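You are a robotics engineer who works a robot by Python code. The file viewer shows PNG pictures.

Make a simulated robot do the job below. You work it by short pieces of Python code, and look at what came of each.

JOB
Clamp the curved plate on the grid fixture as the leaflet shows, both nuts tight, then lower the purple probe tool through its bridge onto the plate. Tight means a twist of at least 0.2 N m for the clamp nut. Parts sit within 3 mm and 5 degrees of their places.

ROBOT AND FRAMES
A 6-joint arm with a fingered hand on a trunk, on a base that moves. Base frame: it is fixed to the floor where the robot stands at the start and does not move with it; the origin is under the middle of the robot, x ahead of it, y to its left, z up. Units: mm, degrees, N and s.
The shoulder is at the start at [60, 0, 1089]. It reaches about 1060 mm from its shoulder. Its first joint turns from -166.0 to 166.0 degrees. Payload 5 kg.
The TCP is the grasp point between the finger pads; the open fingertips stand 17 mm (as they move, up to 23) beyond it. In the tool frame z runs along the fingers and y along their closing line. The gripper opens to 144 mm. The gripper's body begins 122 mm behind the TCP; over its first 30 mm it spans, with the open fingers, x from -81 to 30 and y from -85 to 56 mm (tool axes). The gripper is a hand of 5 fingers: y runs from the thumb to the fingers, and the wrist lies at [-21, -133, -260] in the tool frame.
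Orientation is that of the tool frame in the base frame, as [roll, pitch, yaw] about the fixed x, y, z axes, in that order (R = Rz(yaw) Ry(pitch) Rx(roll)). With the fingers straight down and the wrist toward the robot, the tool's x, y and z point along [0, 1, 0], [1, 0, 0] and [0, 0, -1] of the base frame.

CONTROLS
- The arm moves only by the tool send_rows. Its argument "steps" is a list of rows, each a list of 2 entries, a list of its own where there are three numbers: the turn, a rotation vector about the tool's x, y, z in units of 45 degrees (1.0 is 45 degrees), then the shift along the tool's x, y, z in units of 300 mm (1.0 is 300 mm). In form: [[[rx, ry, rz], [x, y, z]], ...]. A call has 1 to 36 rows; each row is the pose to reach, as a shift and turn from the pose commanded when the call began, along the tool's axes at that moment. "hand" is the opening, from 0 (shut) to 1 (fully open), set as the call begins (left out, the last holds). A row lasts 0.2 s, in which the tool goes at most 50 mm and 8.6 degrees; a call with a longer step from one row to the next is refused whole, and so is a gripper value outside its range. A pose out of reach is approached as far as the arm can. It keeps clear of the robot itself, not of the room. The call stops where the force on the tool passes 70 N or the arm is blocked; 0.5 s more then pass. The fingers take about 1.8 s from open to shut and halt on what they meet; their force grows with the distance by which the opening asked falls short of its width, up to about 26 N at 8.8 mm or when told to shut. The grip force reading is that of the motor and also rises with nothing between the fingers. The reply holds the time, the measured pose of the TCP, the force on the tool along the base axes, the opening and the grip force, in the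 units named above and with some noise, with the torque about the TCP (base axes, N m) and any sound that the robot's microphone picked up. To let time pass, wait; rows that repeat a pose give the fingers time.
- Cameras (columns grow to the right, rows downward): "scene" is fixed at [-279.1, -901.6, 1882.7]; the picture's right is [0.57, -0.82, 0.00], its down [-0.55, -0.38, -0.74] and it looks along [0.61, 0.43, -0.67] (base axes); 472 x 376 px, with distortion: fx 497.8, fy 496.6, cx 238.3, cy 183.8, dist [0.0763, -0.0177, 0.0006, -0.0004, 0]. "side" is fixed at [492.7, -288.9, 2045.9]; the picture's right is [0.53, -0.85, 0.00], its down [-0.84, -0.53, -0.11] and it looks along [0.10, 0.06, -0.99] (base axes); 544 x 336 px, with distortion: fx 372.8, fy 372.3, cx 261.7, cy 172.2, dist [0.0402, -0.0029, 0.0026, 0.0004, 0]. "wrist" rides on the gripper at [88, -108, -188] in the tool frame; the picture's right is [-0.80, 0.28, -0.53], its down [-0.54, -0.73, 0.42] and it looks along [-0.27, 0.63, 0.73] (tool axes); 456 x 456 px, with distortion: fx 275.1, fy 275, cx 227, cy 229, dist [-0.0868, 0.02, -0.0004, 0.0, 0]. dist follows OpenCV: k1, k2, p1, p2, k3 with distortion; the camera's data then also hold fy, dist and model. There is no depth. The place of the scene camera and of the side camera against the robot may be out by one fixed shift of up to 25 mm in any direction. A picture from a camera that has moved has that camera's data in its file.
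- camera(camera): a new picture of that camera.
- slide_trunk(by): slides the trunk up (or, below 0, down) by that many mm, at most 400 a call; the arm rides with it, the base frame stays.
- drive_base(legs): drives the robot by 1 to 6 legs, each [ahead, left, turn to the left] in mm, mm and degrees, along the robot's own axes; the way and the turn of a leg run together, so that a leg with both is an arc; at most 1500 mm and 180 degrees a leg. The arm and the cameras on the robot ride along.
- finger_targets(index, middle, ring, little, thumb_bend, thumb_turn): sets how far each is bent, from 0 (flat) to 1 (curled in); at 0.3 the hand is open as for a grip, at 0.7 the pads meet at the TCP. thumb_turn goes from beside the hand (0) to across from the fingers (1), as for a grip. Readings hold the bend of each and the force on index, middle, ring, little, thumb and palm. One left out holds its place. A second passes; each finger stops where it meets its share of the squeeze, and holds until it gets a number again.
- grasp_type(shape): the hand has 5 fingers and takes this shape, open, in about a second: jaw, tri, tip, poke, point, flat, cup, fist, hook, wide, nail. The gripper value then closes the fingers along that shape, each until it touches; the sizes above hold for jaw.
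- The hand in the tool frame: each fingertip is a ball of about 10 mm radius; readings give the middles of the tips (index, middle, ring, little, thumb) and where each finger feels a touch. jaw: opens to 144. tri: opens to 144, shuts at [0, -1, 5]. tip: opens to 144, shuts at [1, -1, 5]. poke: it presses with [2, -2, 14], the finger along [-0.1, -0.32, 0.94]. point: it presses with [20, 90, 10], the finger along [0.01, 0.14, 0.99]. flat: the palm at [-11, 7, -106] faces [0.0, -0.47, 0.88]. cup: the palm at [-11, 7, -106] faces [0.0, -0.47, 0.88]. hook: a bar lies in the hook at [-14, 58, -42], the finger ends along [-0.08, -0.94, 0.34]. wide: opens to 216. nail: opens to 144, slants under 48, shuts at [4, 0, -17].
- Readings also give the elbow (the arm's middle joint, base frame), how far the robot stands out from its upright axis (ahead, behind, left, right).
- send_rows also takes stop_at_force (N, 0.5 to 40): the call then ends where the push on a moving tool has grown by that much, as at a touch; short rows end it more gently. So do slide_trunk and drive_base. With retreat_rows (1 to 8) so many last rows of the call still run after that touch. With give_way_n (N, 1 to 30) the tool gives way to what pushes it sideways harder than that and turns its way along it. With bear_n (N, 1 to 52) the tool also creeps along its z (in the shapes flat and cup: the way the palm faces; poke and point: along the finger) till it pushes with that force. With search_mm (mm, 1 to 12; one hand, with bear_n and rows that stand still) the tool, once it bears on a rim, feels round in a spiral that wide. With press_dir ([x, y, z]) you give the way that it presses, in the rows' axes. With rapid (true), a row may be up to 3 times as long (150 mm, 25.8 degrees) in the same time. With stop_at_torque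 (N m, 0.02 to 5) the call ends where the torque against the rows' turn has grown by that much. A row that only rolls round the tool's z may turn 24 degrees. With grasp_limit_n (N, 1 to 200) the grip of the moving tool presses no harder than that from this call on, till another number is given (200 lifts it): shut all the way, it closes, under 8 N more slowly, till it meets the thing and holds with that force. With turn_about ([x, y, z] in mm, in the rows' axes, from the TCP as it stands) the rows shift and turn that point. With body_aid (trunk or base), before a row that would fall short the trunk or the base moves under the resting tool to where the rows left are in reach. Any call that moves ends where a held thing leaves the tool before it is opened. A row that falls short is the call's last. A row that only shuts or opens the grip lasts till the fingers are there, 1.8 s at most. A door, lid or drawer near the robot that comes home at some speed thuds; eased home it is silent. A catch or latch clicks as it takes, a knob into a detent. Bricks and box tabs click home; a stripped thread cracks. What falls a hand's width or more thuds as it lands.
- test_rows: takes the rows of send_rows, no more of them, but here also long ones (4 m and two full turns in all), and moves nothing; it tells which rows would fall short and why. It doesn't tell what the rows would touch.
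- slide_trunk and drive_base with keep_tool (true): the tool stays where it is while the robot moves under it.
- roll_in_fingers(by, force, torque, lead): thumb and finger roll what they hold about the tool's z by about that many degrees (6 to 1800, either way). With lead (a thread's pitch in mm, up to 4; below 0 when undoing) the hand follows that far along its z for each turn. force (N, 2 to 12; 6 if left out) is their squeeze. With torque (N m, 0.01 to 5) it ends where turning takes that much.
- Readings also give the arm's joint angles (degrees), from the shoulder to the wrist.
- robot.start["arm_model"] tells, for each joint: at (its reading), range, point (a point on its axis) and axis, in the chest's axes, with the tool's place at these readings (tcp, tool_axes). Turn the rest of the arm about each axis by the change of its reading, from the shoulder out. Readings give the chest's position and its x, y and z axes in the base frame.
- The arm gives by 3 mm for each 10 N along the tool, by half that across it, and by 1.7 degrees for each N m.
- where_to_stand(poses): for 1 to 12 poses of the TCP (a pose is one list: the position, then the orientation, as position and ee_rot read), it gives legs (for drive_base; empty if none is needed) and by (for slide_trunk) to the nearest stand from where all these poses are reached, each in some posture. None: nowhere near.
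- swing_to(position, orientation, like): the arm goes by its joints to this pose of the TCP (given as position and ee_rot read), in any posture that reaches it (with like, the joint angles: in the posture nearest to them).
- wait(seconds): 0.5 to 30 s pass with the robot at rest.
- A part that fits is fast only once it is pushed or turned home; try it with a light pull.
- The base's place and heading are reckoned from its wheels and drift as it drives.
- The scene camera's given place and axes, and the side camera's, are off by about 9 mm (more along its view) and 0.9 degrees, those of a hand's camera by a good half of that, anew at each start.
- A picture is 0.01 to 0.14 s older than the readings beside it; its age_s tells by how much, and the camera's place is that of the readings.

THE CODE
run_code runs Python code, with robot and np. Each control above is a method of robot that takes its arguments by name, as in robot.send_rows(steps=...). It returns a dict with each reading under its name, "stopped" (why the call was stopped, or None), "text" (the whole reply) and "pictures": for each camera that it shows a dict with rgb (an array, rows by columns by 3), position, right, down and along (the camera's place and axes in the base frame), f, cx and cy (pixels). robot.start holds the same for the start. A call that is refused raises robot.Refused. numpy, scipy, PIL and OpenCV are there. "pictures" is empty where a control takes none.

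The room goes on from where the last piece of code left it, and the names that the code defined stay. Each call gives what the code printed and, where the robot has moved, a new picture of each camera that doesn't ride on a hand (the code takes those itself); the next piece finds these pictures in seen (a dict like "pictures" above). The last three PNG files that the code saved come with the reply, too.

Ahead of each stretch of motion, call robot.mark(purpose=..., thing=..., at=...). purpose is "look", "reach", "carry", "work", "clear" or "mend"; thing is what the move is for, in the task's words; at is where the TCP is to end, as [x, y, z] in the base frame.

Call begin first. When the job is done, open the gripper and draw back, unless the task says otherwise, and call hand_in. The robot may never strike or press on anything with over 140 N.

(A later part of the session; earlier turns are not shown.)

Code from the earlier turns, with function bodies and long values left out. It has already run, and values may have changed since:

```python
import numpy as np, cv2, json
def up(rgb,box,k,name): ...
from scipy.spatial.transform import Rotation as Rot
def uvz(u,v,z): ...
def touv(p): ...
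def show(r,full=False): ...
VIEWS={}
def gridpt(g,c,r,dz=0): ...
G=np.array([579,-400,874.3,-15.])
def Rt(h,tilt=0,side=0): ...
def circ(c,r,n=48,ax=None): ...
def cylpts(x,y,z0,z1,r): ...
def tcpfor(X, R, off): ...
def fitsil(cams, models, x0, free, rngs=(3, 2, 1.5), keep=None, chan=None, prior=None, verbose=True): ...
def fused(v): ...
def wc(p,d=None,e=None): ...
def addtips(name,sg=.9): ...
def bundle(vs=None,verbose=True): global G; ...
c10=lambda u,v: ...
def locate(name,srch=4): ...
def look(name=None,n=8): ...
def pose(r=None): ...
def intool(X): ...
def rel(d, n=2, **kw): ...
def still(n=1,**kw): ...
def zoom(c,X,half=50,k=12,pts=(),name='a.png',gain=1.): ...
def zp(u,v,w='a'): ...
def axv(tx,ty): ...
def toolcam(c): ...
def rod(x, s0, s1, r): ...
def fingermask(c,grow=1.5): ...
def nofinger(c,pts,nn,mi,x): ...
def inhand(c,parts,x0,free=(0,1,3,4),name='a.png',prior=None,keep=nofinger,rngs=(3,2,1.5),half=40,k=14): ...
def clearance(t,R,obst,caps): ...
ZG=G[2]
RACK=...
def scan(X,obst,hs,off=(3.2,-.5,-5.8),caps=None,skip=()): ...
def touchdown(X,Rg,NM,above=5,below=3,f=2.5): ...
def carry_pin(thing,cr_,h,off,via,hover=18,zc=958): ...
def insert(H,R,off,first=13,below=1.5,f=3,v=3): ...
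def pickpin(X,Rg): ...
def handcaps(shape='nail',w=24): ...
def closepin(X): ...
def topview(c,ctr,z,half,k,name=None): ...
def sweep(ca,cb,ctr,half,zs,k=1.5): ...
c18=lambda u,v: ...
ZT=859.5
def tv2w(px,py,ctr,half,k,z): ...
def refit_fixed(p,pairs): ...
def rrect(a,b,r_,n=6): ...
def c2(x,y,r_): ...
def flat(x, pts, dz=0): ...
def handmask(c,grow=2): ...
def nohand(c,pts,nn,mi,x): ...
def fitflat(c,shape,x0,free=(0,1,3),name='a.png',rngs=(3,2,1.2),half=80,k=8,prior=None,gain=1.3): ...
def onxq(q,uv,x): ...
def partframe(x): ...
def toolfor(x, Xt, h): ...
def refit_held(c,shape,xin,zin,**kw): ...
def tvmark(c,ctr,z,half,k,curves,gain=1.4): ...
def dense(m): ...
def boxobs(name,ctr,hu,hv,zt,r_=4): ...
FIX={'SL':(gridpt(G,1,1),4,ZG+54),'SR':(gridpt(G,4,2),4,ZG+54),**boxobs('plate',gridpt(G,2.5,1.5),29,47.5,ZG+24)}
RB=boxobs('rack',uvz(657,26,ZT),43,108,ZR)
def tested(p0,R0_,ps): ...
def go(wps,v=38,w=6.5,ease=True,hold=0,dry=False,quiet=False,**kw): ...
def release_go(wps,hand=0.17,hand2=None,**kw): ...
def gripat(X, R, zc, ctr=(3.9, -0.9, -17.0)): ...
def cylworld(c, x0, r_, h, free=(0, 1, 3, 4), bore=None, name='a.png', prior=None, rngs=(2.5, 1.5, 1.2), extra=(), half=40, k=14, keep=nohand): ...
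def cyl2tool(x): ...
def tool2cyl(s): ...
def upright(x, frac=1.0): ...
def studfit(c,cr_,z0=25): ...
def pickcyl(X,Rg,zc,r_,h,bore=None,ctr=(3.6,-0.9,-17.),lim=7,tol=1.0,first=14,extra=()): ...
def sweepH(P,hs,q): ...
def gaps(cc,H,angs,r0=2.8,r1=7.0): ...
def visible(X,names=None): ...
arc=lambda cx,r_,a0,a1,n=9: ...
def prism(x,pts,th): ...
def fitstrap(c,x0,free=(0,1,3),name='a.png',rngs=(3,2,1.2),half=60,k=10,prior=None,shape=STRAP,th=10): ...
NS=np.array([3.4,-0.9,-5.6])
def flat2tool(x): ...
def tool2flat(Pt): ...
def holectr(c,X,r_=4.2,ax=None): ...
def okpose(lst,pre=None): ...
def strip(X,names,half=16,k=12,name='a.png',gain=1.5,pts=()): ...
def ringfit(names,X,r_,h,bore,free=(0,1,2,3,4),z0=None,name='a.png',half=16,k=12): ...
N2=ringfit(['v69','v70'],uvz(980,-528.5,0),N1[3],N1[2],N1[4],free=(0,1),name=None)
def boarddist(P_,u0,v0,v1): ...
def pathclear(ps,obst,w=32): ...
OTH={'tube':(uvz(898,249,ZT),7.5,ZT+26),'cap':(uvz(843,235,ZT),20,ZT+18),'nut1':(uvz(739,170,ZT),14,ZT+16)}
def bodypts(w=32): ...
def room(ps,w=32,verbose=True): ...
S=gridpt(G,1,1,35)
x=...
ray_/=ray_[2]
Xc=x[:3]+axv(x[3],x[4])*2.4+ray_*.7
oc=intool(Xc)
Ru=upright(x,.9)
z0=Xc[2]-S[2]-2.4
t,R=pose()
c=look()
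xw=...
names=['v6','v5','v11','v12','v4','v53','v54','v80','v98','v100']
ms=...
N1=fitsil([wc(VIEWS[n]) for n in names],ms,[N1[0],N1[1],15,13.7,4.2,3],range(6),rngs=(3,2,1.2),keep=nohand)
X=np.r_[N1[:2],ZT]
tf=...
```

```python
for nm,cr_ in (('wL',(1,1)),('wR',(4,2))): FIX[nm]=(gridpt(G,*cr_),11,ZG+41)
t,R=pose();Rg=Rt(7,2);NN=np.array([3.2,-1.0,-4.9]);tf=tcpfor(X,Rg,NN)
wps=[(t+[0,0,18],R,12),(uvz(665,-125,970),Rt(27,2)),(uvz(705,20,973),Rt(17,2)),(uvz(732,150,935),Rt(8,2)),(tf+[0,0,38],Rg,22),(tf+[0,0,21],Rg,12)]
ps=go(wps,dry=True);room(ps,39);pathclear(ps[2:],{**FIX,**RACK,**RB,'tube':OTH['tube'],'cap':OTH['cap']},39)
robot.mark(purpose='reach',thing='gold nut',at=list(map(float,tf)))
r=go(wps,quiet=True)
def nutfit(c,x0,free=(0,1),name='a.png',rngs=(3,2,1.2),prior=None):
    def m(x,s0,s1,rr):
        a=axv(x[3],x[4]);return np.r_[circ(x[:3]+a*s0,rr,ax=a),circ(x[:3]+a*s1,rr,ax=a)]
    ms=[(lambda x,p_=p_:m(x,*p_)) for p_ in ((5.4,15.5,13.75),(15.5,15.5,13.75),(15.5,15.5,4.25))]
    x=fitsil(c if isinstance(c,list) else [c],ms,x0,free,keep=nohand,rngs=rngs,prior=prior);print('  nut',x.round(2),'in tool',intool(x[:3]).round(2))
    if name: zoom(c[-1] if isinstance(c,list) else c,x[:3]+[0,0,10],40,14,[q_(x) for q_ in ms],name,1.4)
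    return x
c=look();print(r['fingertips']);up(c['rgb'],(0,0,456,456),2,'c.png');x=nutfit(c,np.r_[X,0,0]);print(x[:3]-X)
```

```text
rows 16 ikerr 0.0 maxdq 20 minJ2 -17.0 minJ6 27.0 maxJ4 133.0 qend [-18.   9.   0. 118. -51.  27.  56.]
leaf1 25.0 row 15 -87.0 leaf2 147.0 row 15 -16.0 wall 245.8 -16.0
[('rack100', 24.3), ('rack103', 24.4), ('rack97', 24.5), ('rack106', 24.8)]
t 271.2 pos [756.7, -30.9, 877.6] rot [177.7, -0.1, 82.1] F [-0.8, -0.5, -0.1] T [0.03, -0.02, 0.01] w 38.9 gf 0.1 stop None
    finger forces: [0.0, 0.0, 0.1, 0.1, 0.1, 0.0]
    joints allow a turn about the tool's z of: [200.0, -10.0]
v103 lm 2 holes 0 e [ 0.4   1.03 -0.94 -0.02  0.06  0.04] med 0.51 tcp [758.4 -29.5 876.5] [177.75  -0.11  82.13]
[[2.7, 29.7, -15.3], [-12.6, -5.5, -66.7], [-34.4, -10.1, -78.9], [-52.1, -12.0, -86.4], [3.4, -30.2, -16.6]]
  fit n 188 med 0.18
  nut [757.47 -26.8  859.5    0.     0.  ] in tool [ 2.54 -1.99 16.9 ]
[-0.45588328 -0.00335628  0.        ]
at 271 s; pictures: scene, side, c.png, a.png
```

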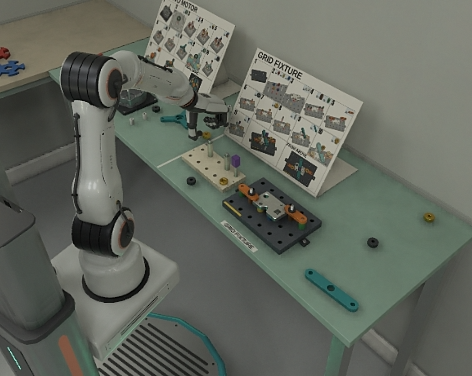

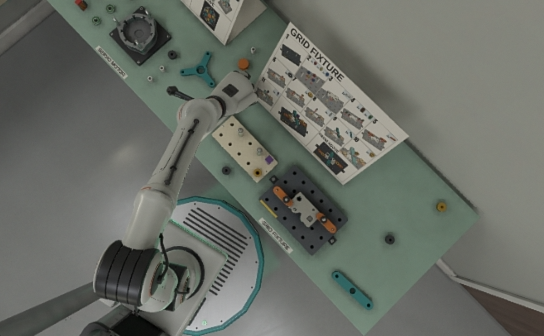

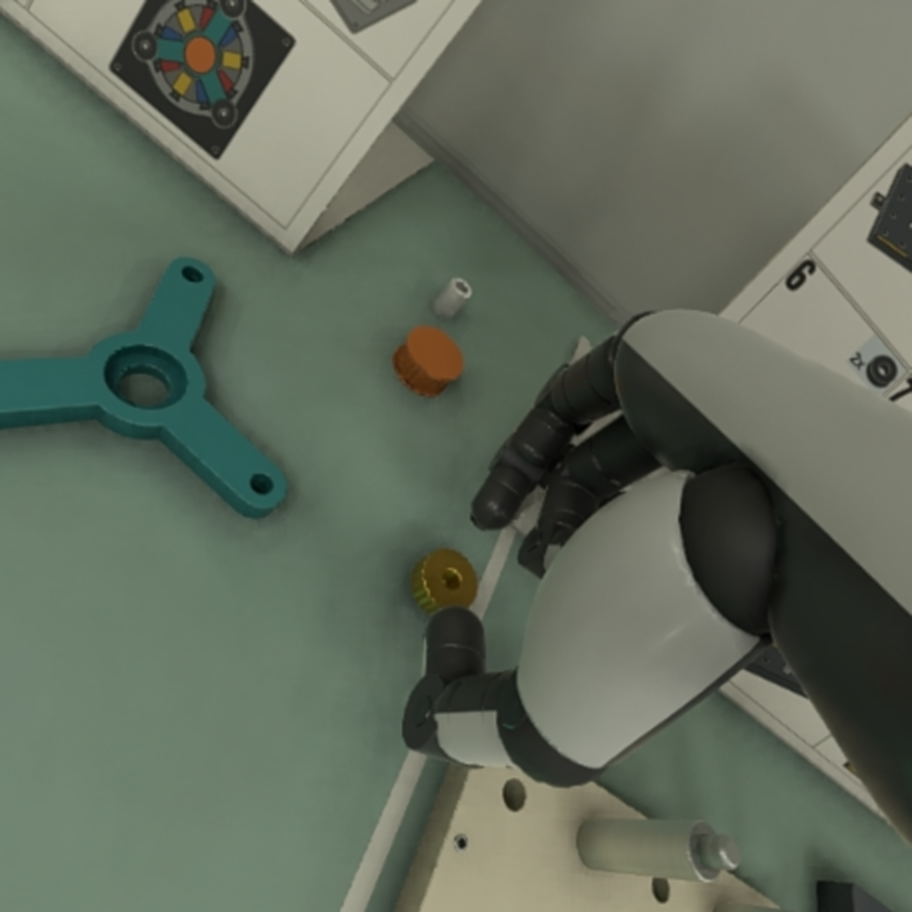

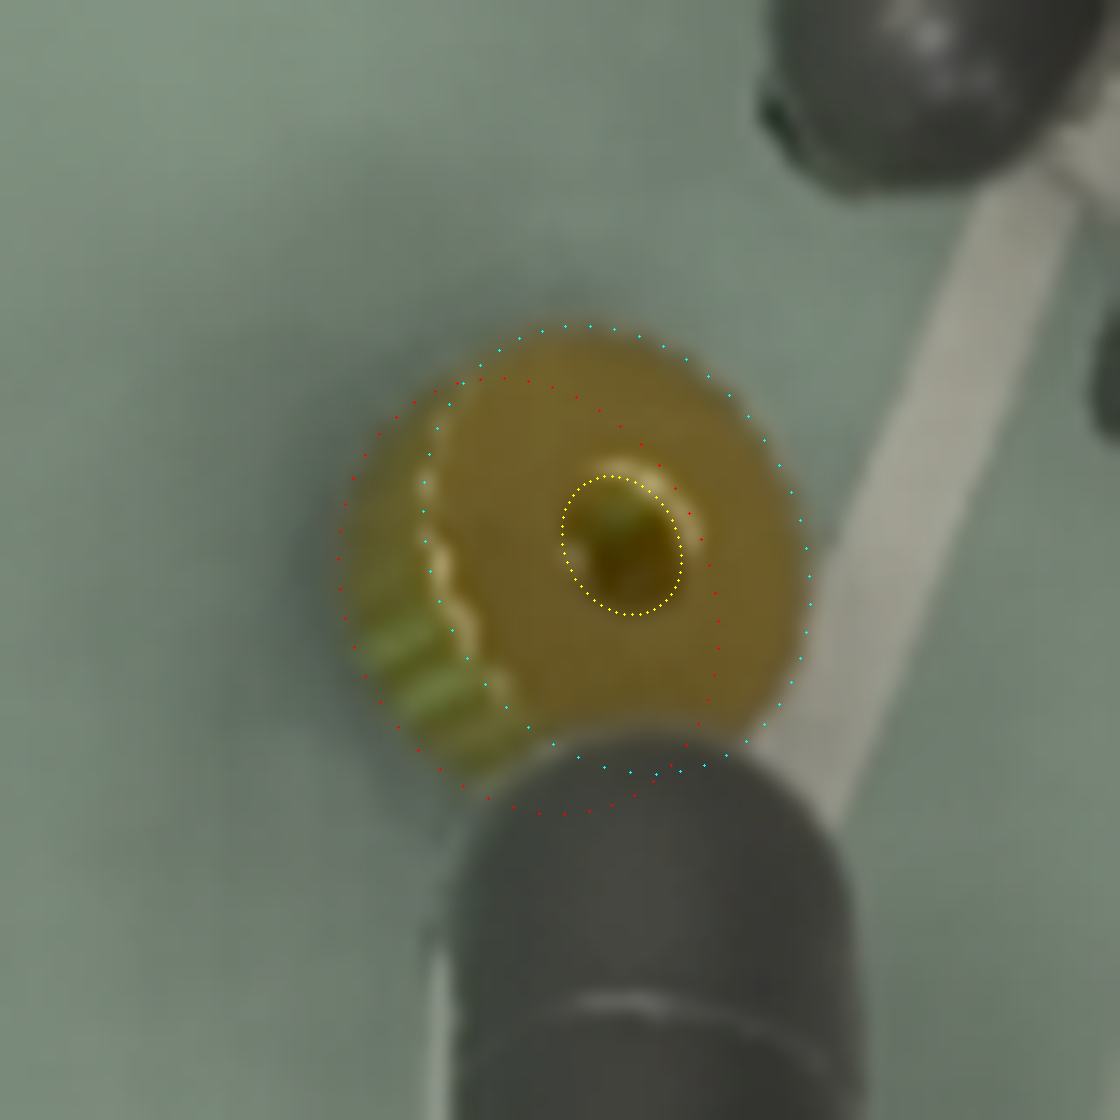

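```python
X=x[:3].copy();NN=np.array([3.3,-1.0,-5.0])
r=touchdown(X,Rg,NN,above=15,below=2.5,f=2.2)
c=look();x=nutfit(c,x,name='b.png');o=intool(x[:3])
assert -7.5<o[2]<-3 and abs(o[1]+1)<2.5 and abs(o[0]-3.3)<1.5
r=rel([0,0,.4],1,hand=0,grasp_limit_n=8)
c=look();print(r['fingertips']);x=nutfit(c,x)
```

```text
t 273.6 pos [758.7, -30.9, 854.1] rot [178.3, -0.2, 81.8] F [0.1, -1.0, 0.8] T [-0.01, -0.01, 0.02] w 39.0 gf 0.0 stop stopped in row 8: the force on the tool changed by as much as was asked; the commanded pose now lies on the row's line, as far along as the tool got
    finger forces: [0.1, 0.0, 0.0, 0.0, 0.7, 0.1]
    touch: [-, -, -, -, [3.2, -31.3, -5.8]]
    joints allow a turn about the tool's z of: [200.0, -10.0]
    stopped in row 8: the force on the tool changed by as much as was asked; the commanded pose now lies on the row's line, as far along as the tool got
v104 lm 0 holes 0 e [0. 0. 0. 0. 0. 0.] med 0 tcp [758.1 -30.5 853.9] [178.35  -0.11  81.78]
  fit n 207 med 0.24
  nut [758.02 -27.03 859.5    0.     0.  ] in tool [ 3.4  -0.38 -5.59]
t 275.1 pos [758.6, -30.8, 854.1] rot [178.3, -0.1, 81.8] F [0.1, 0.1, 0.5] T [0.02, -0.02, 0.01] w 22.4 gf 8.4 stop None
    finger forces: [6.5, 0.0, 0.0, 0.0, 6.5, 0.1]
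    touch: [[2.8, 12.0, -15.2], -, -, -, [3.9, -14.7, -18.2]]
    joints allow a turn about the tool's z of: [200.0, -10.0]
v105 lm 0 holes 0 e [0. 0. 0. 0. 0. 0.] med 0 tcp [758.  -30.4 854. ] [178.33  -0.05  81.78]
[[4.4, 20.2, -15.6], [-11.8, -5.6, -76.1], [-34.0, -9.0, -85.8], [-50.4, -9.9, -94.5], [3.0, -24.1, -18.0]]
  fit n 152 med 0.31
  nut [756.66 -26.73 859.5    0.     0.  ] in tool [ 3.47 -1.68 -5.56]
at 275 s; pictures: scene, side, b.png, a.png
```

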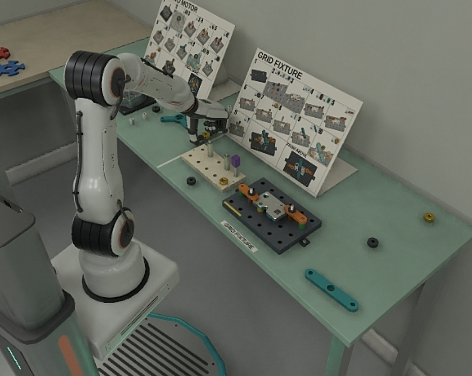

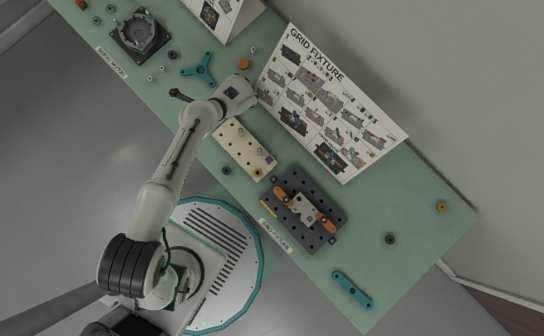

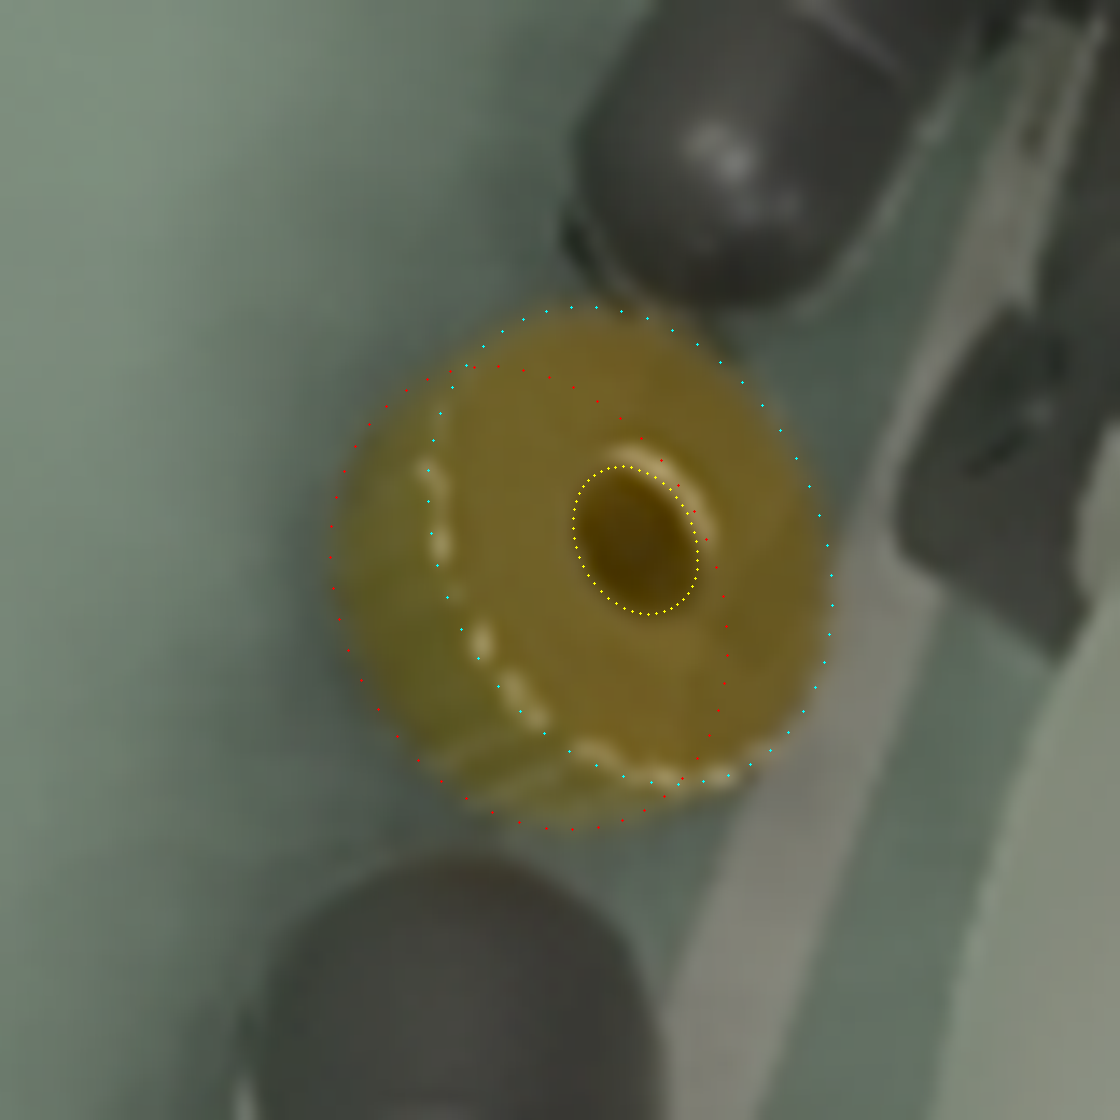

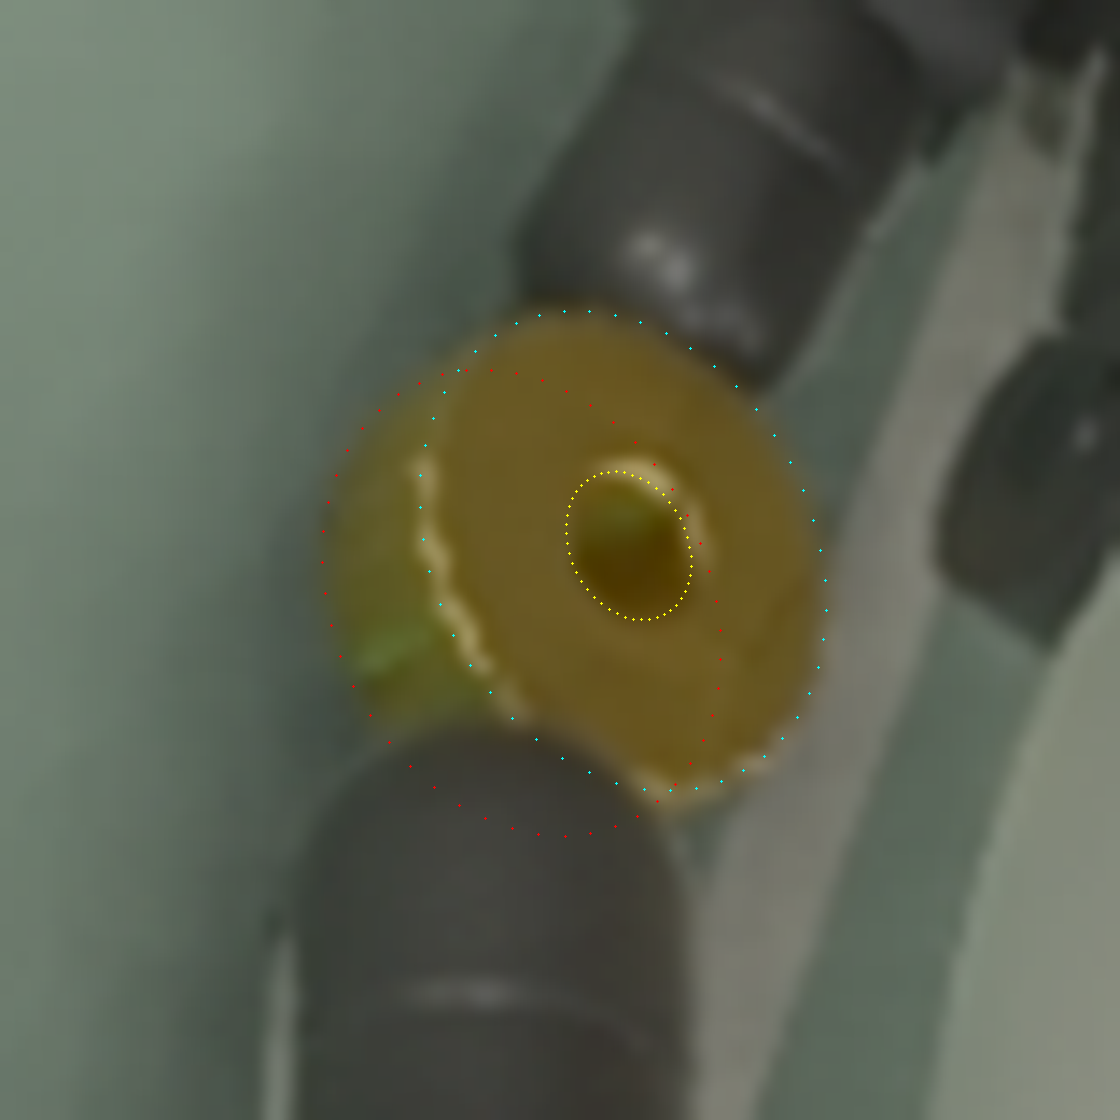

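```python
HELD=cyl2tool(x);t,R=pose();OTH.pop('nut1')
Rp=Rot.from_euler('z',45-6.8,degrees=True).as_matrix()@R
ST0=gridpt(G,1,1,53.5);tf=tcpfor(ST0,Rp,HELD[0])
wps=[(t+[0,0,16],R,8),(t+[-3,-3,50],R,22),(uvz(722,120,952),Rt(15,2)),(uvz(690,0,976),Rt(28,2)),(uvz(650,-130,970),Rt(42,2)),(tf+[0,0,18],Rp,20),(tf+[0,0,7],Rp,8)]
ps=go(wps,dry=True);room(ps,23);pathclear(ps[:-3],{**FIX,**RACK,**RB},23)
robot.mark(purpose='carry',thing='gold nut',at=list(map(float,tf)))
r=go(wps,quiet=True)
c=look();print(r['fingertips']);up(c['rgb'],(0,0,456,456),2,'c.png')
x0=tool2cyl(HELD);x=nutfit(c,x0,(0,1,3,4));print(x0[:3]-ST0,x[:3]-ST0)
```

```text
rows 18 ikerr 0.0 maxdq 22 minJ2 -15.0 minJ6 25.0 maxJ4 128.0 qend [  44.   -7.    0.  127.   26.   68. -117.]
leaf1 21.0 row 0 -16.0 leaf2 146.0 row 0 -16.0 wall 251.2 -16.0
[('rack106', 17.3), ('rack109', 17.5), ('rack103', 17.6), ('rack163', 18.1)]
t 279.6 pos [571.0, -340.0, 934.4] rot [178.4, 0.3, 119.8] F [0.5, 0.3, 0.1] T [0.0, 0.02, 0.0] w 21.5 gf 7.8 stop None
    finger forces: [6.3, 0.0, 0.1, 0.0, 6.6, 0.1]
    touch: [[3.0, 12.3, -16.0], -, -, -, [4.3, -15.7, -17.7]]
    joints allow a turn about the tool's z of: [40.0, -60.0]
v106 lm 72 holes 4 e [-0.84  0.48 -0.25  0.07 -0.01  0.06] med 0.16 tcp [ 570.6 -340.   934.2] [178.35   0.19 119.91]
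[[4.4, 20.2, -15.6], [-11.3, -2.8, -84.0], [-36.4, -7.3, -92.0], [-52.2, -6.4, -100.2], [3.0, -24.1, -18.0]]
  fit n 158 med 0.27
  nut [ 566.69 -337.29  939.71    1.28   -4.38] in tool [ 4.28 -1.88 -5.57]
[-1.21078107  0.00373594  6.76340487] [-1.79420408  0.61078167  6.76340487]
at 280 s; pictures: scene, side, c.png, a.png
```

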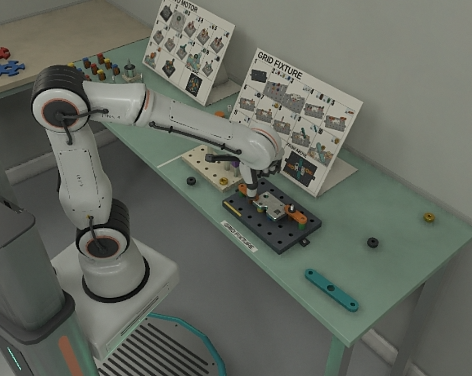

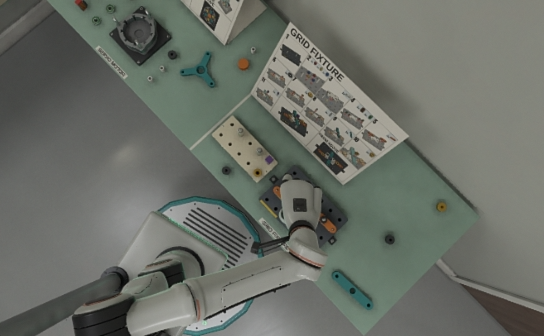

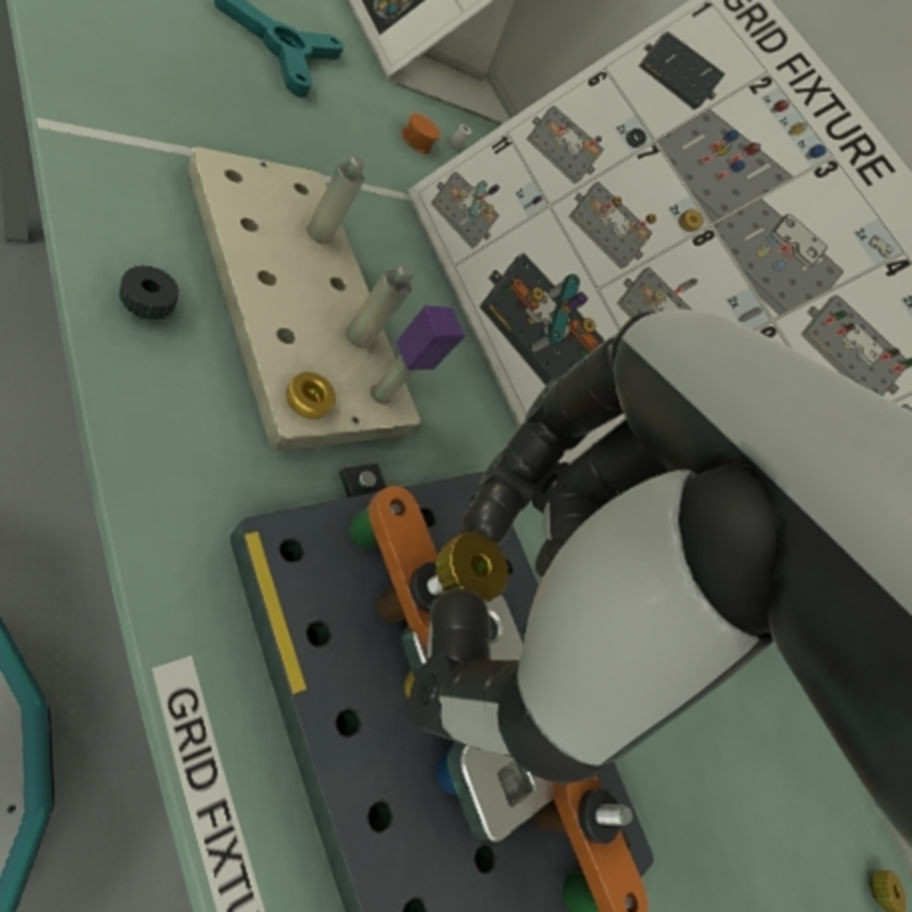

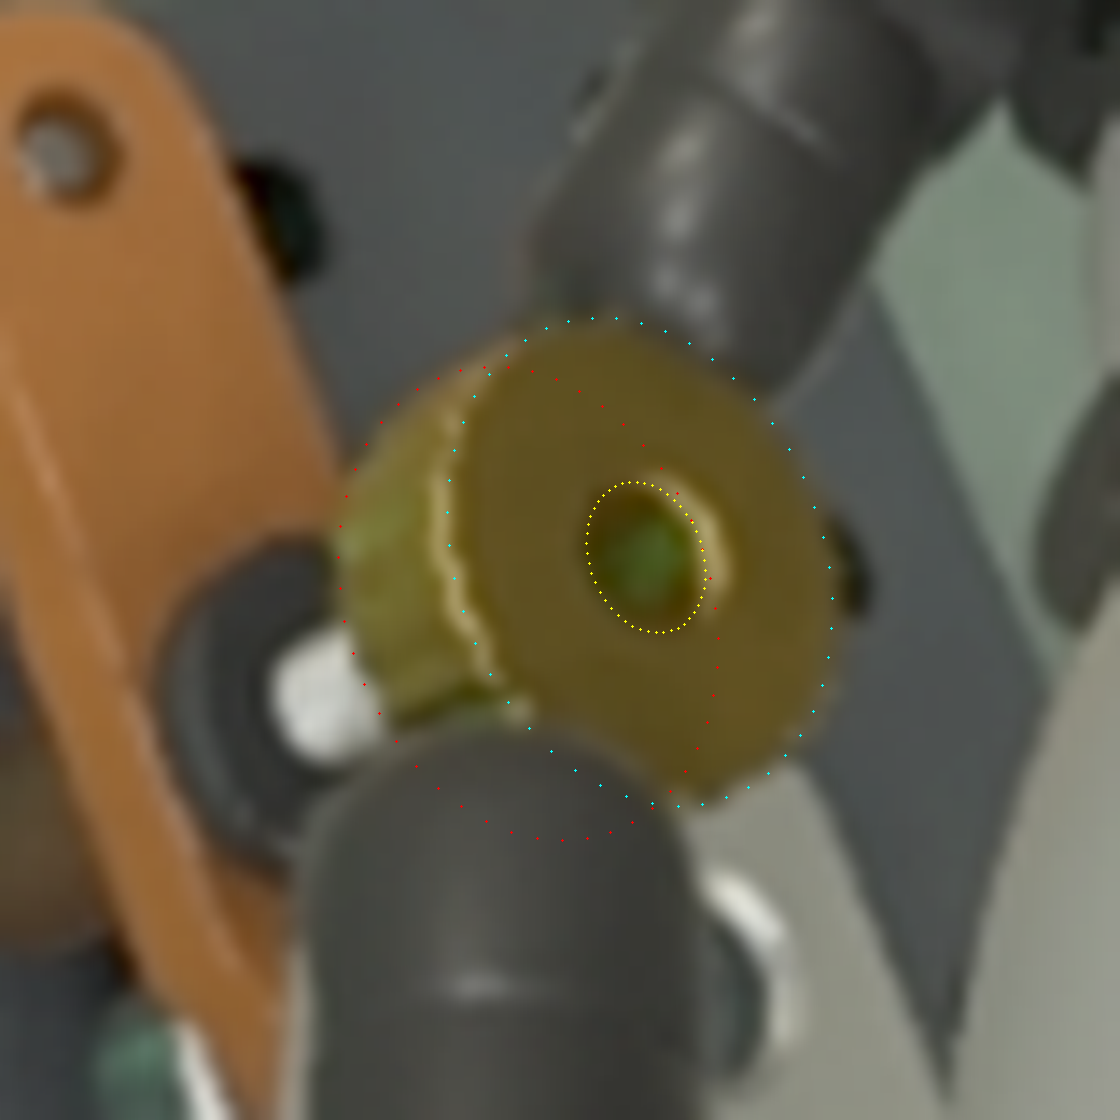

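```python
c=look(n=16);t,R=pose()
for n in ('v104','v105','v107'):
    cc=wc(VIEWS[n]);t_,R_=cc['tcp'];a=R_@HELD[1];xi=np.r_[t_+R_@HELD[0],np.degrees(np.arctan(a[:2]/a[2]))]
    xx=nutfit(cc,xi,(0,1,3,4),name=None,rngs=(3,2,1.2,1.2));a=R_.T@axv(xx[3],xx[4]);print(n,(R_.T@(xx[:3]-t_)).round(2),np.degrees(a[:2]).round(1),np.degrees(HELD[1][:2]).round(1))
a=VIEWS['v105']['rgb'][255:315,205:265].astype(float);b=c['rgb'][255:315,205:265].astype(float)
up(np.concatenate([a*1.6,b*1.6],1).clip(0,255).astype(np.uint8),(0,0,120,60),16,'a.png')
```

```text
v107 lm 72 holes 4 e [-0.84  0.48 -0.25  0.07 -0.01  0.06] med 0.16 tcp [ 570.6 -340.   934.2] [178.35   0.19 119.91]
  fit n 205 med 0.2
  nut [758.08 -26.62 859.44   0.12  -2.46] in tool [178.4  316.5   83.34]
v104 [ 3.82 -0.39 -5.52] [-2.3  2.1] [0.  1.7]
  fit n 156 med 0.22
  nut [756.29 -26.21 859.5    1.37  -3.38] in tool [179.65 315.16  83.24]
v105 [ 3.93 -2.13 -5.58] [-3.1  3.5] [0.  1.7]
  fit n 156 med 0.25
  nut [ 566.48 -337.15  939.71    1.96   -4.83] in tool [ 4.51 -2.   -5.58]
v107 [ 4.51 -2.   -5.58] [-5.3  0.9] [0.  1.7]
at 280 s; pictures: a.png
```

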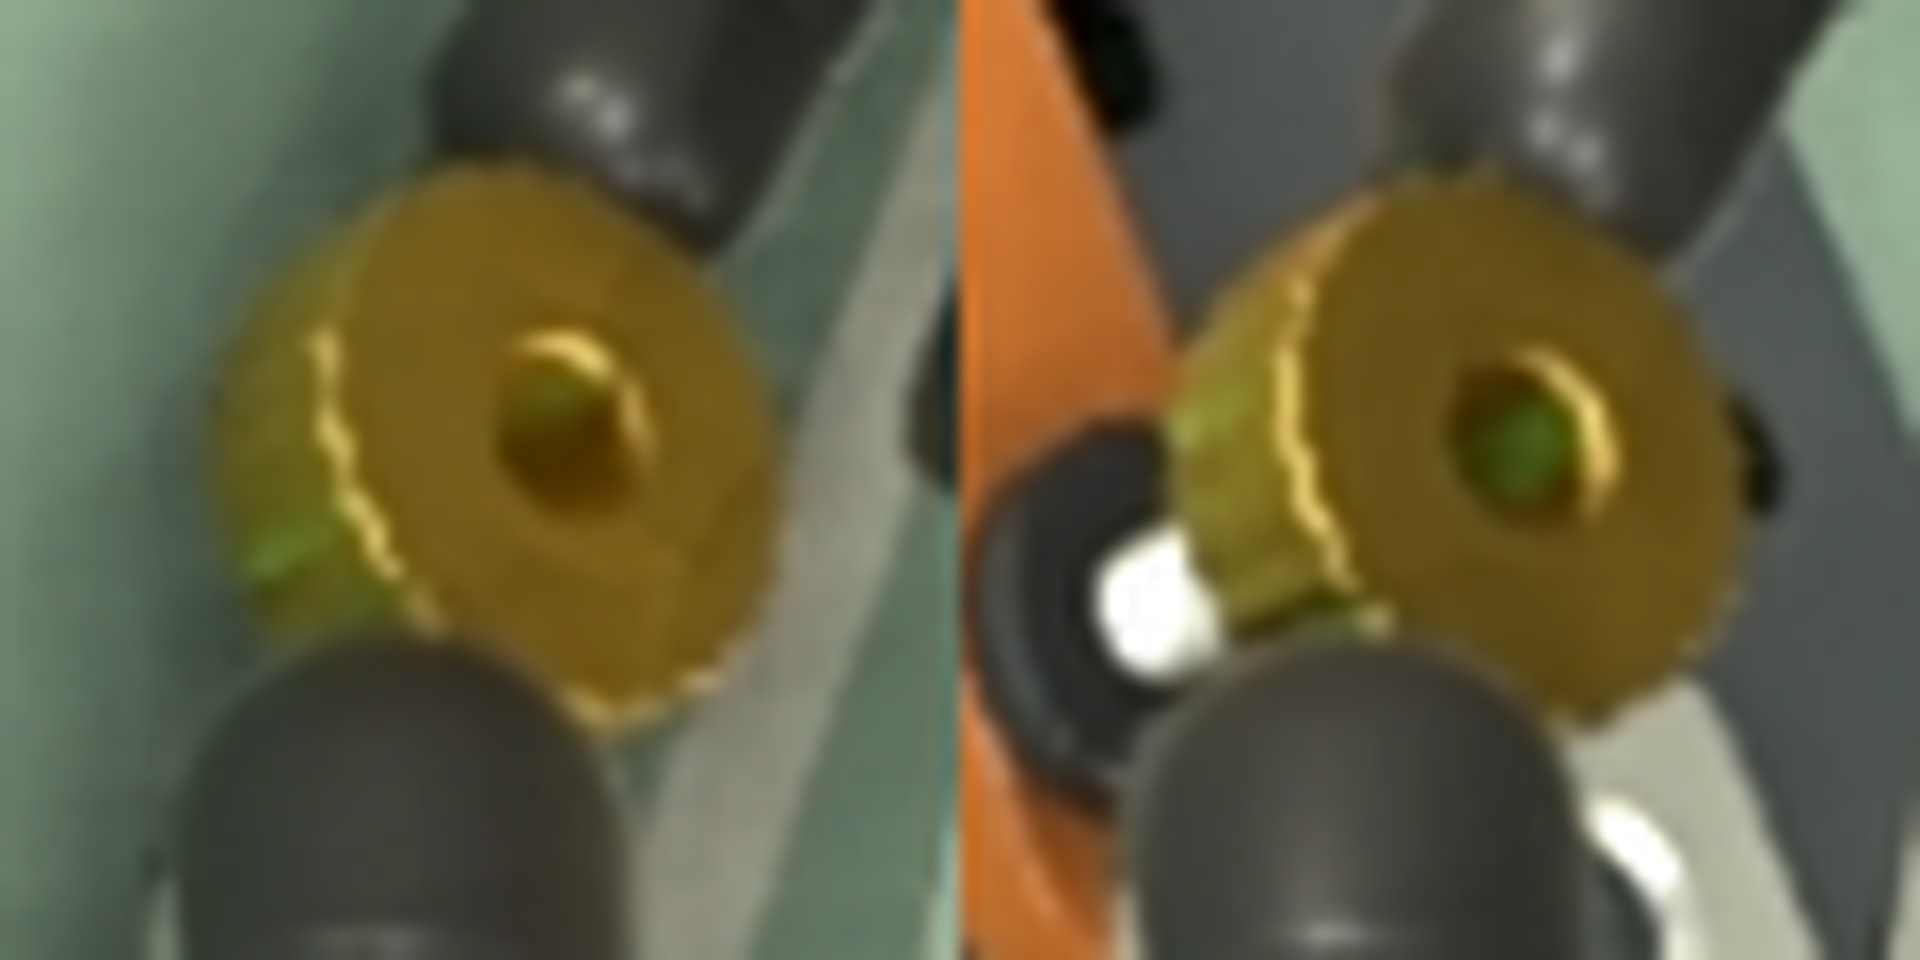

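```python
a=HELD[1]+np.radians([-1.2,-1.2,0]);HELD=(np.array([3.75,-1.62,-5.57]),a/np.linalg.norm(a))
x=tool2cyl(HELD);Ru=upright(x,.7);tf=tcpfor(ST0,Ru,HELD[0])
r=go([(tf+[0,0,3],Ru,1.8),(tf+[0,0,-4],Ru,2.0),(tf+[0,0,-13],Ru,3)],ease=False,stop_at_force=2.2,quiet=True)
c=look();x0=tool2cyl(HELD);x=nutfit(c,x0,(0,1,3,4));print(x0-np.r_[ST0,0,0],x[:3]-ST0)
```

```text
t 282.0 pos [572.5, -340.5, 920.5] rot [178.7, 0.7, 120.0] F [-1.2, 0.7, -0.2] T [-0.02, 0.0, -0.01] w 21.4 gf 8.3 stop stopped in row 9: the force on the tool changed by as much as was asked; the commanded pose now lies on the row's line, as far along as the tool got
    finger forces: [6.5, 0.0, 0.1, 0.0, 7.1, 0.1]
    touch: [[3.1, 12.3, -16.0], -, -, -, [4.7, -16.2, -17.1]]
    joints allow a turn about the tool's z of: [40.0, -60.0]
    stopped in row 9: the force on the tool changed by as much as was asked; the commanded pose now lies on the row's line, as far along as the tool got
v108 lm 75 holes 5 e [-0.1   0.62 -0.28 -0.07  0.01 -0.07] med 0.13 tcp [ 572.7 -340.   920.2] [178.77   0.73 119.94]
  fit n 146 med 0.21
  nut [ 568.3  -337.36  925.71    0.92   -1.88] in tool [ 4.43 -2.37 -5.59]
[ 0.7997219   0.3243056  -7.22784742 -0.44210748 -0.74045414] [-0.18786715  0.53867878 -7.22784742]
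at 282 s; pictures: scene, side, a.png
```

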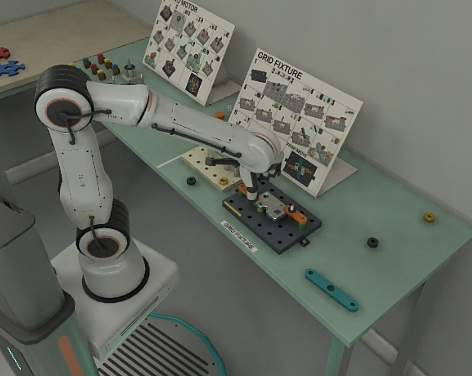

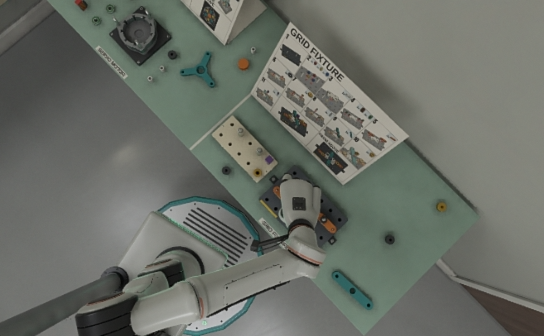

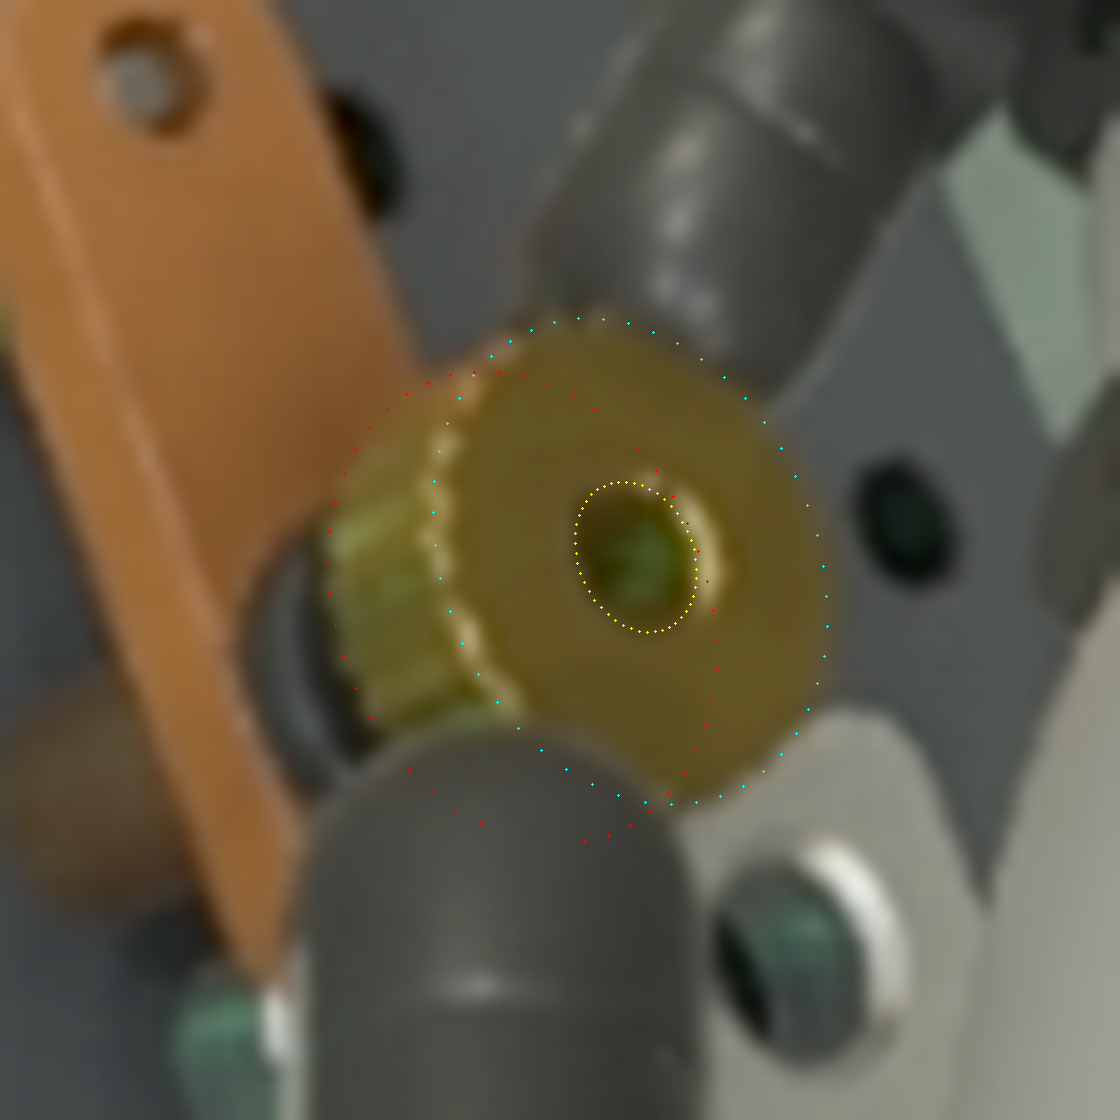

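```python
t,R=pose();robot.mark(purpose='work',thing='gold nut',at=list(map(float,t-[0,0,5.5])))
r=show(robot.roll_in_fingers(by=360,force=6,torque=0.28,lead=1.25))
def nutz(c,cr_,z0,name='a.png'):
    A_=gridpt(G,*cr_);x=nutfit(c,np.r_[A_[:2],ZG+z0,0,0],(2,),name=name,rngs=(5,3,2,1.2));print('nut bottom',(x[2]-ZG).round(2));return x
c=look();print(r['fingertips']);x=nutz(c,(1,1),45)
x_=nutz(wc(VIEWS['v108']),(1,1),46,None)
```

```text
t 304.4 pos [572.3, -339.9, 920.3] rot [178.8, 0.7, 119.9] F [-0.5, 0.0, 0.1] T [0.01, 0.03, -0.01] w 29.1 gf 0.0 stop None
    finger forces: [0.0, 0.0, 0.0, 0.0, 0.0, 0.1]
    fingers rolled: 357.0
    strokes: 11
v109 lm 76 holes 5 e [-0.22  0.32 -0.78 -0.    0.02 -0.03] med 0.16 tcp [ 573.  -339.8  919.3] [178.82   0.7  119.89]
[[9.0, 25.1, -16.5], [-12.5, -4.7, -73.9], [-34.7, -8.3, -84.0], [-51.8, -10.2, -92.0], [-2.9, -27.3, -18.3]]
  fit n 194 med 0.19
  nut [ 568.49 -337.9   923.81    0.      0.  ] in tool [ 3.86 -2.83 -4.64]
nut bottom 43.93
  fit n 145 med 0.21
  nut [ 568.49 -337.9   925.52    0.      0.  ] in tool [ 3.84 -2.79 -6.35]
nut bottom 45.63
at 304 s; pictures: scene, side, a.png
```

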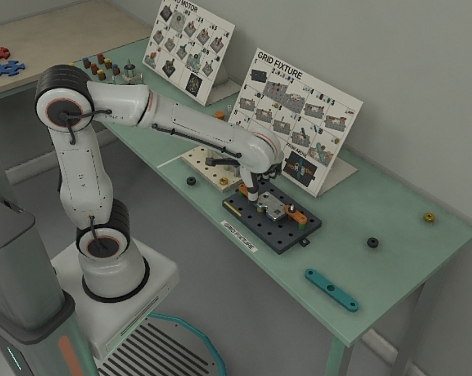

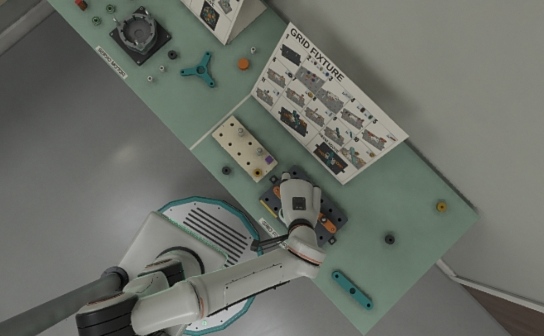

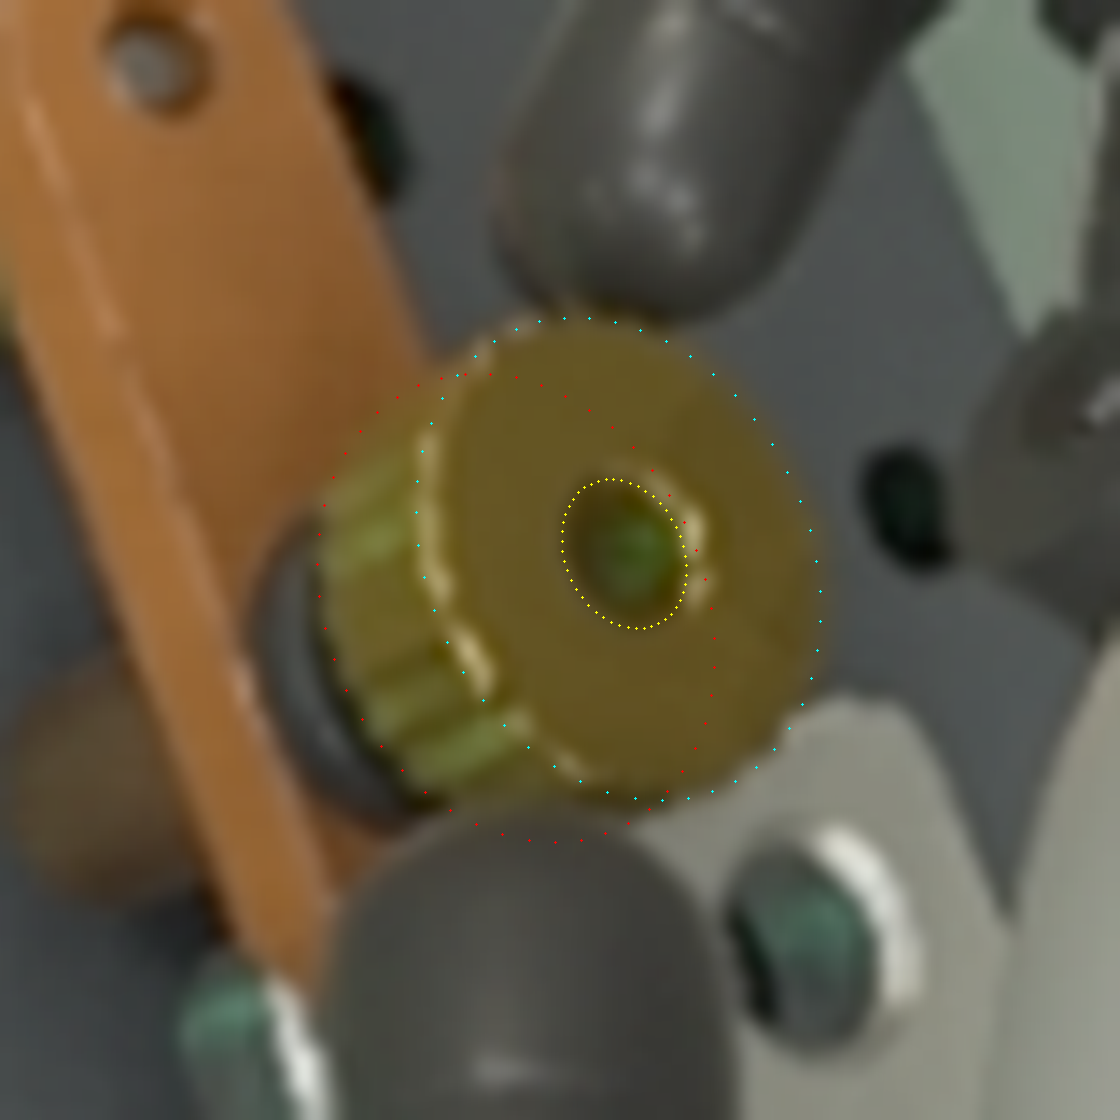

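```python
r=show(robot.roll_in_fingers(by=1000,force=6,torque=0.28,lead=1.75),full=True)
c=look();x=nutz(c,(1,1),41)
```

```text
t 395.7 pos [567.4, -340.9, 916.4] rot [179.3, 0.9, 144.4] F [0.4, 0.7, -0.2] T [0.02, 0.01, 0.01] w 50.4 gf 0.1 stop None
    time_s: 395.7
    position: [567.4, -340.9, 916.4]
    ee_rot: [179.3, 0.9, 144.4]
    contact_force: [0.4, 0.7, -0.2]
    mean force: [-0.88, 1.12, 0.16]
    ft_torque: [0.02, 0.01, 0.01]
    gripper_width: 50.4
    gripper_force: 0.1
    shape: nail
    bend: [0.64, 0.93, 0.95, 0.96, 0.47, 1.0]
    finger forces: [0.0, 0.0, 0.0, 0.1, 0.0, 0.0]
    fingertips: [[1.7, 34.3, -13.7], [-12.8, -4.9, -67.2], [-34.9, -10.3, -78.9], [-50.2, -11.0, -88.2], [0.9, -37.0, -15.9]]
    joint angles: [43.4, 1.9, 0.0, 119.1, 16.6, 82.5, -139.9]
    elbow: [231.6, -207.7, 1355.0]
    trunk travel left (down, up): [-411.0, 179.0]
    robot x, y, heading: [135.9, -174.4, 0.0]
    stands out: [522.0, 319.0, 319.0, 355.0]
    chest position: [134.5, -171.5, 1002.0]
    chest axes: [[1.0, -0.0003, -0.0004], [0.0003, 1.0, 0.0002], [0.0004, -0.0002, 1.0]]
    fingers rolled: 1000.0
    strokes: 28
v110 lm 19 holes 4 e [-0.92  0.31  0.01 -0.05  0.05  0.03] med 0.17 tcp [ 567.  -341.1  916.3] [179.38   0.89 144.4 ]
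  fit n 199 med 0.26
  nut [ 568.49 -337.9   919.75    0.      0.  ] in tool [ 0.6   3.48 -3.44]
nut bottom 39.87
at 396 s; pictures: scene, side, a.png
```

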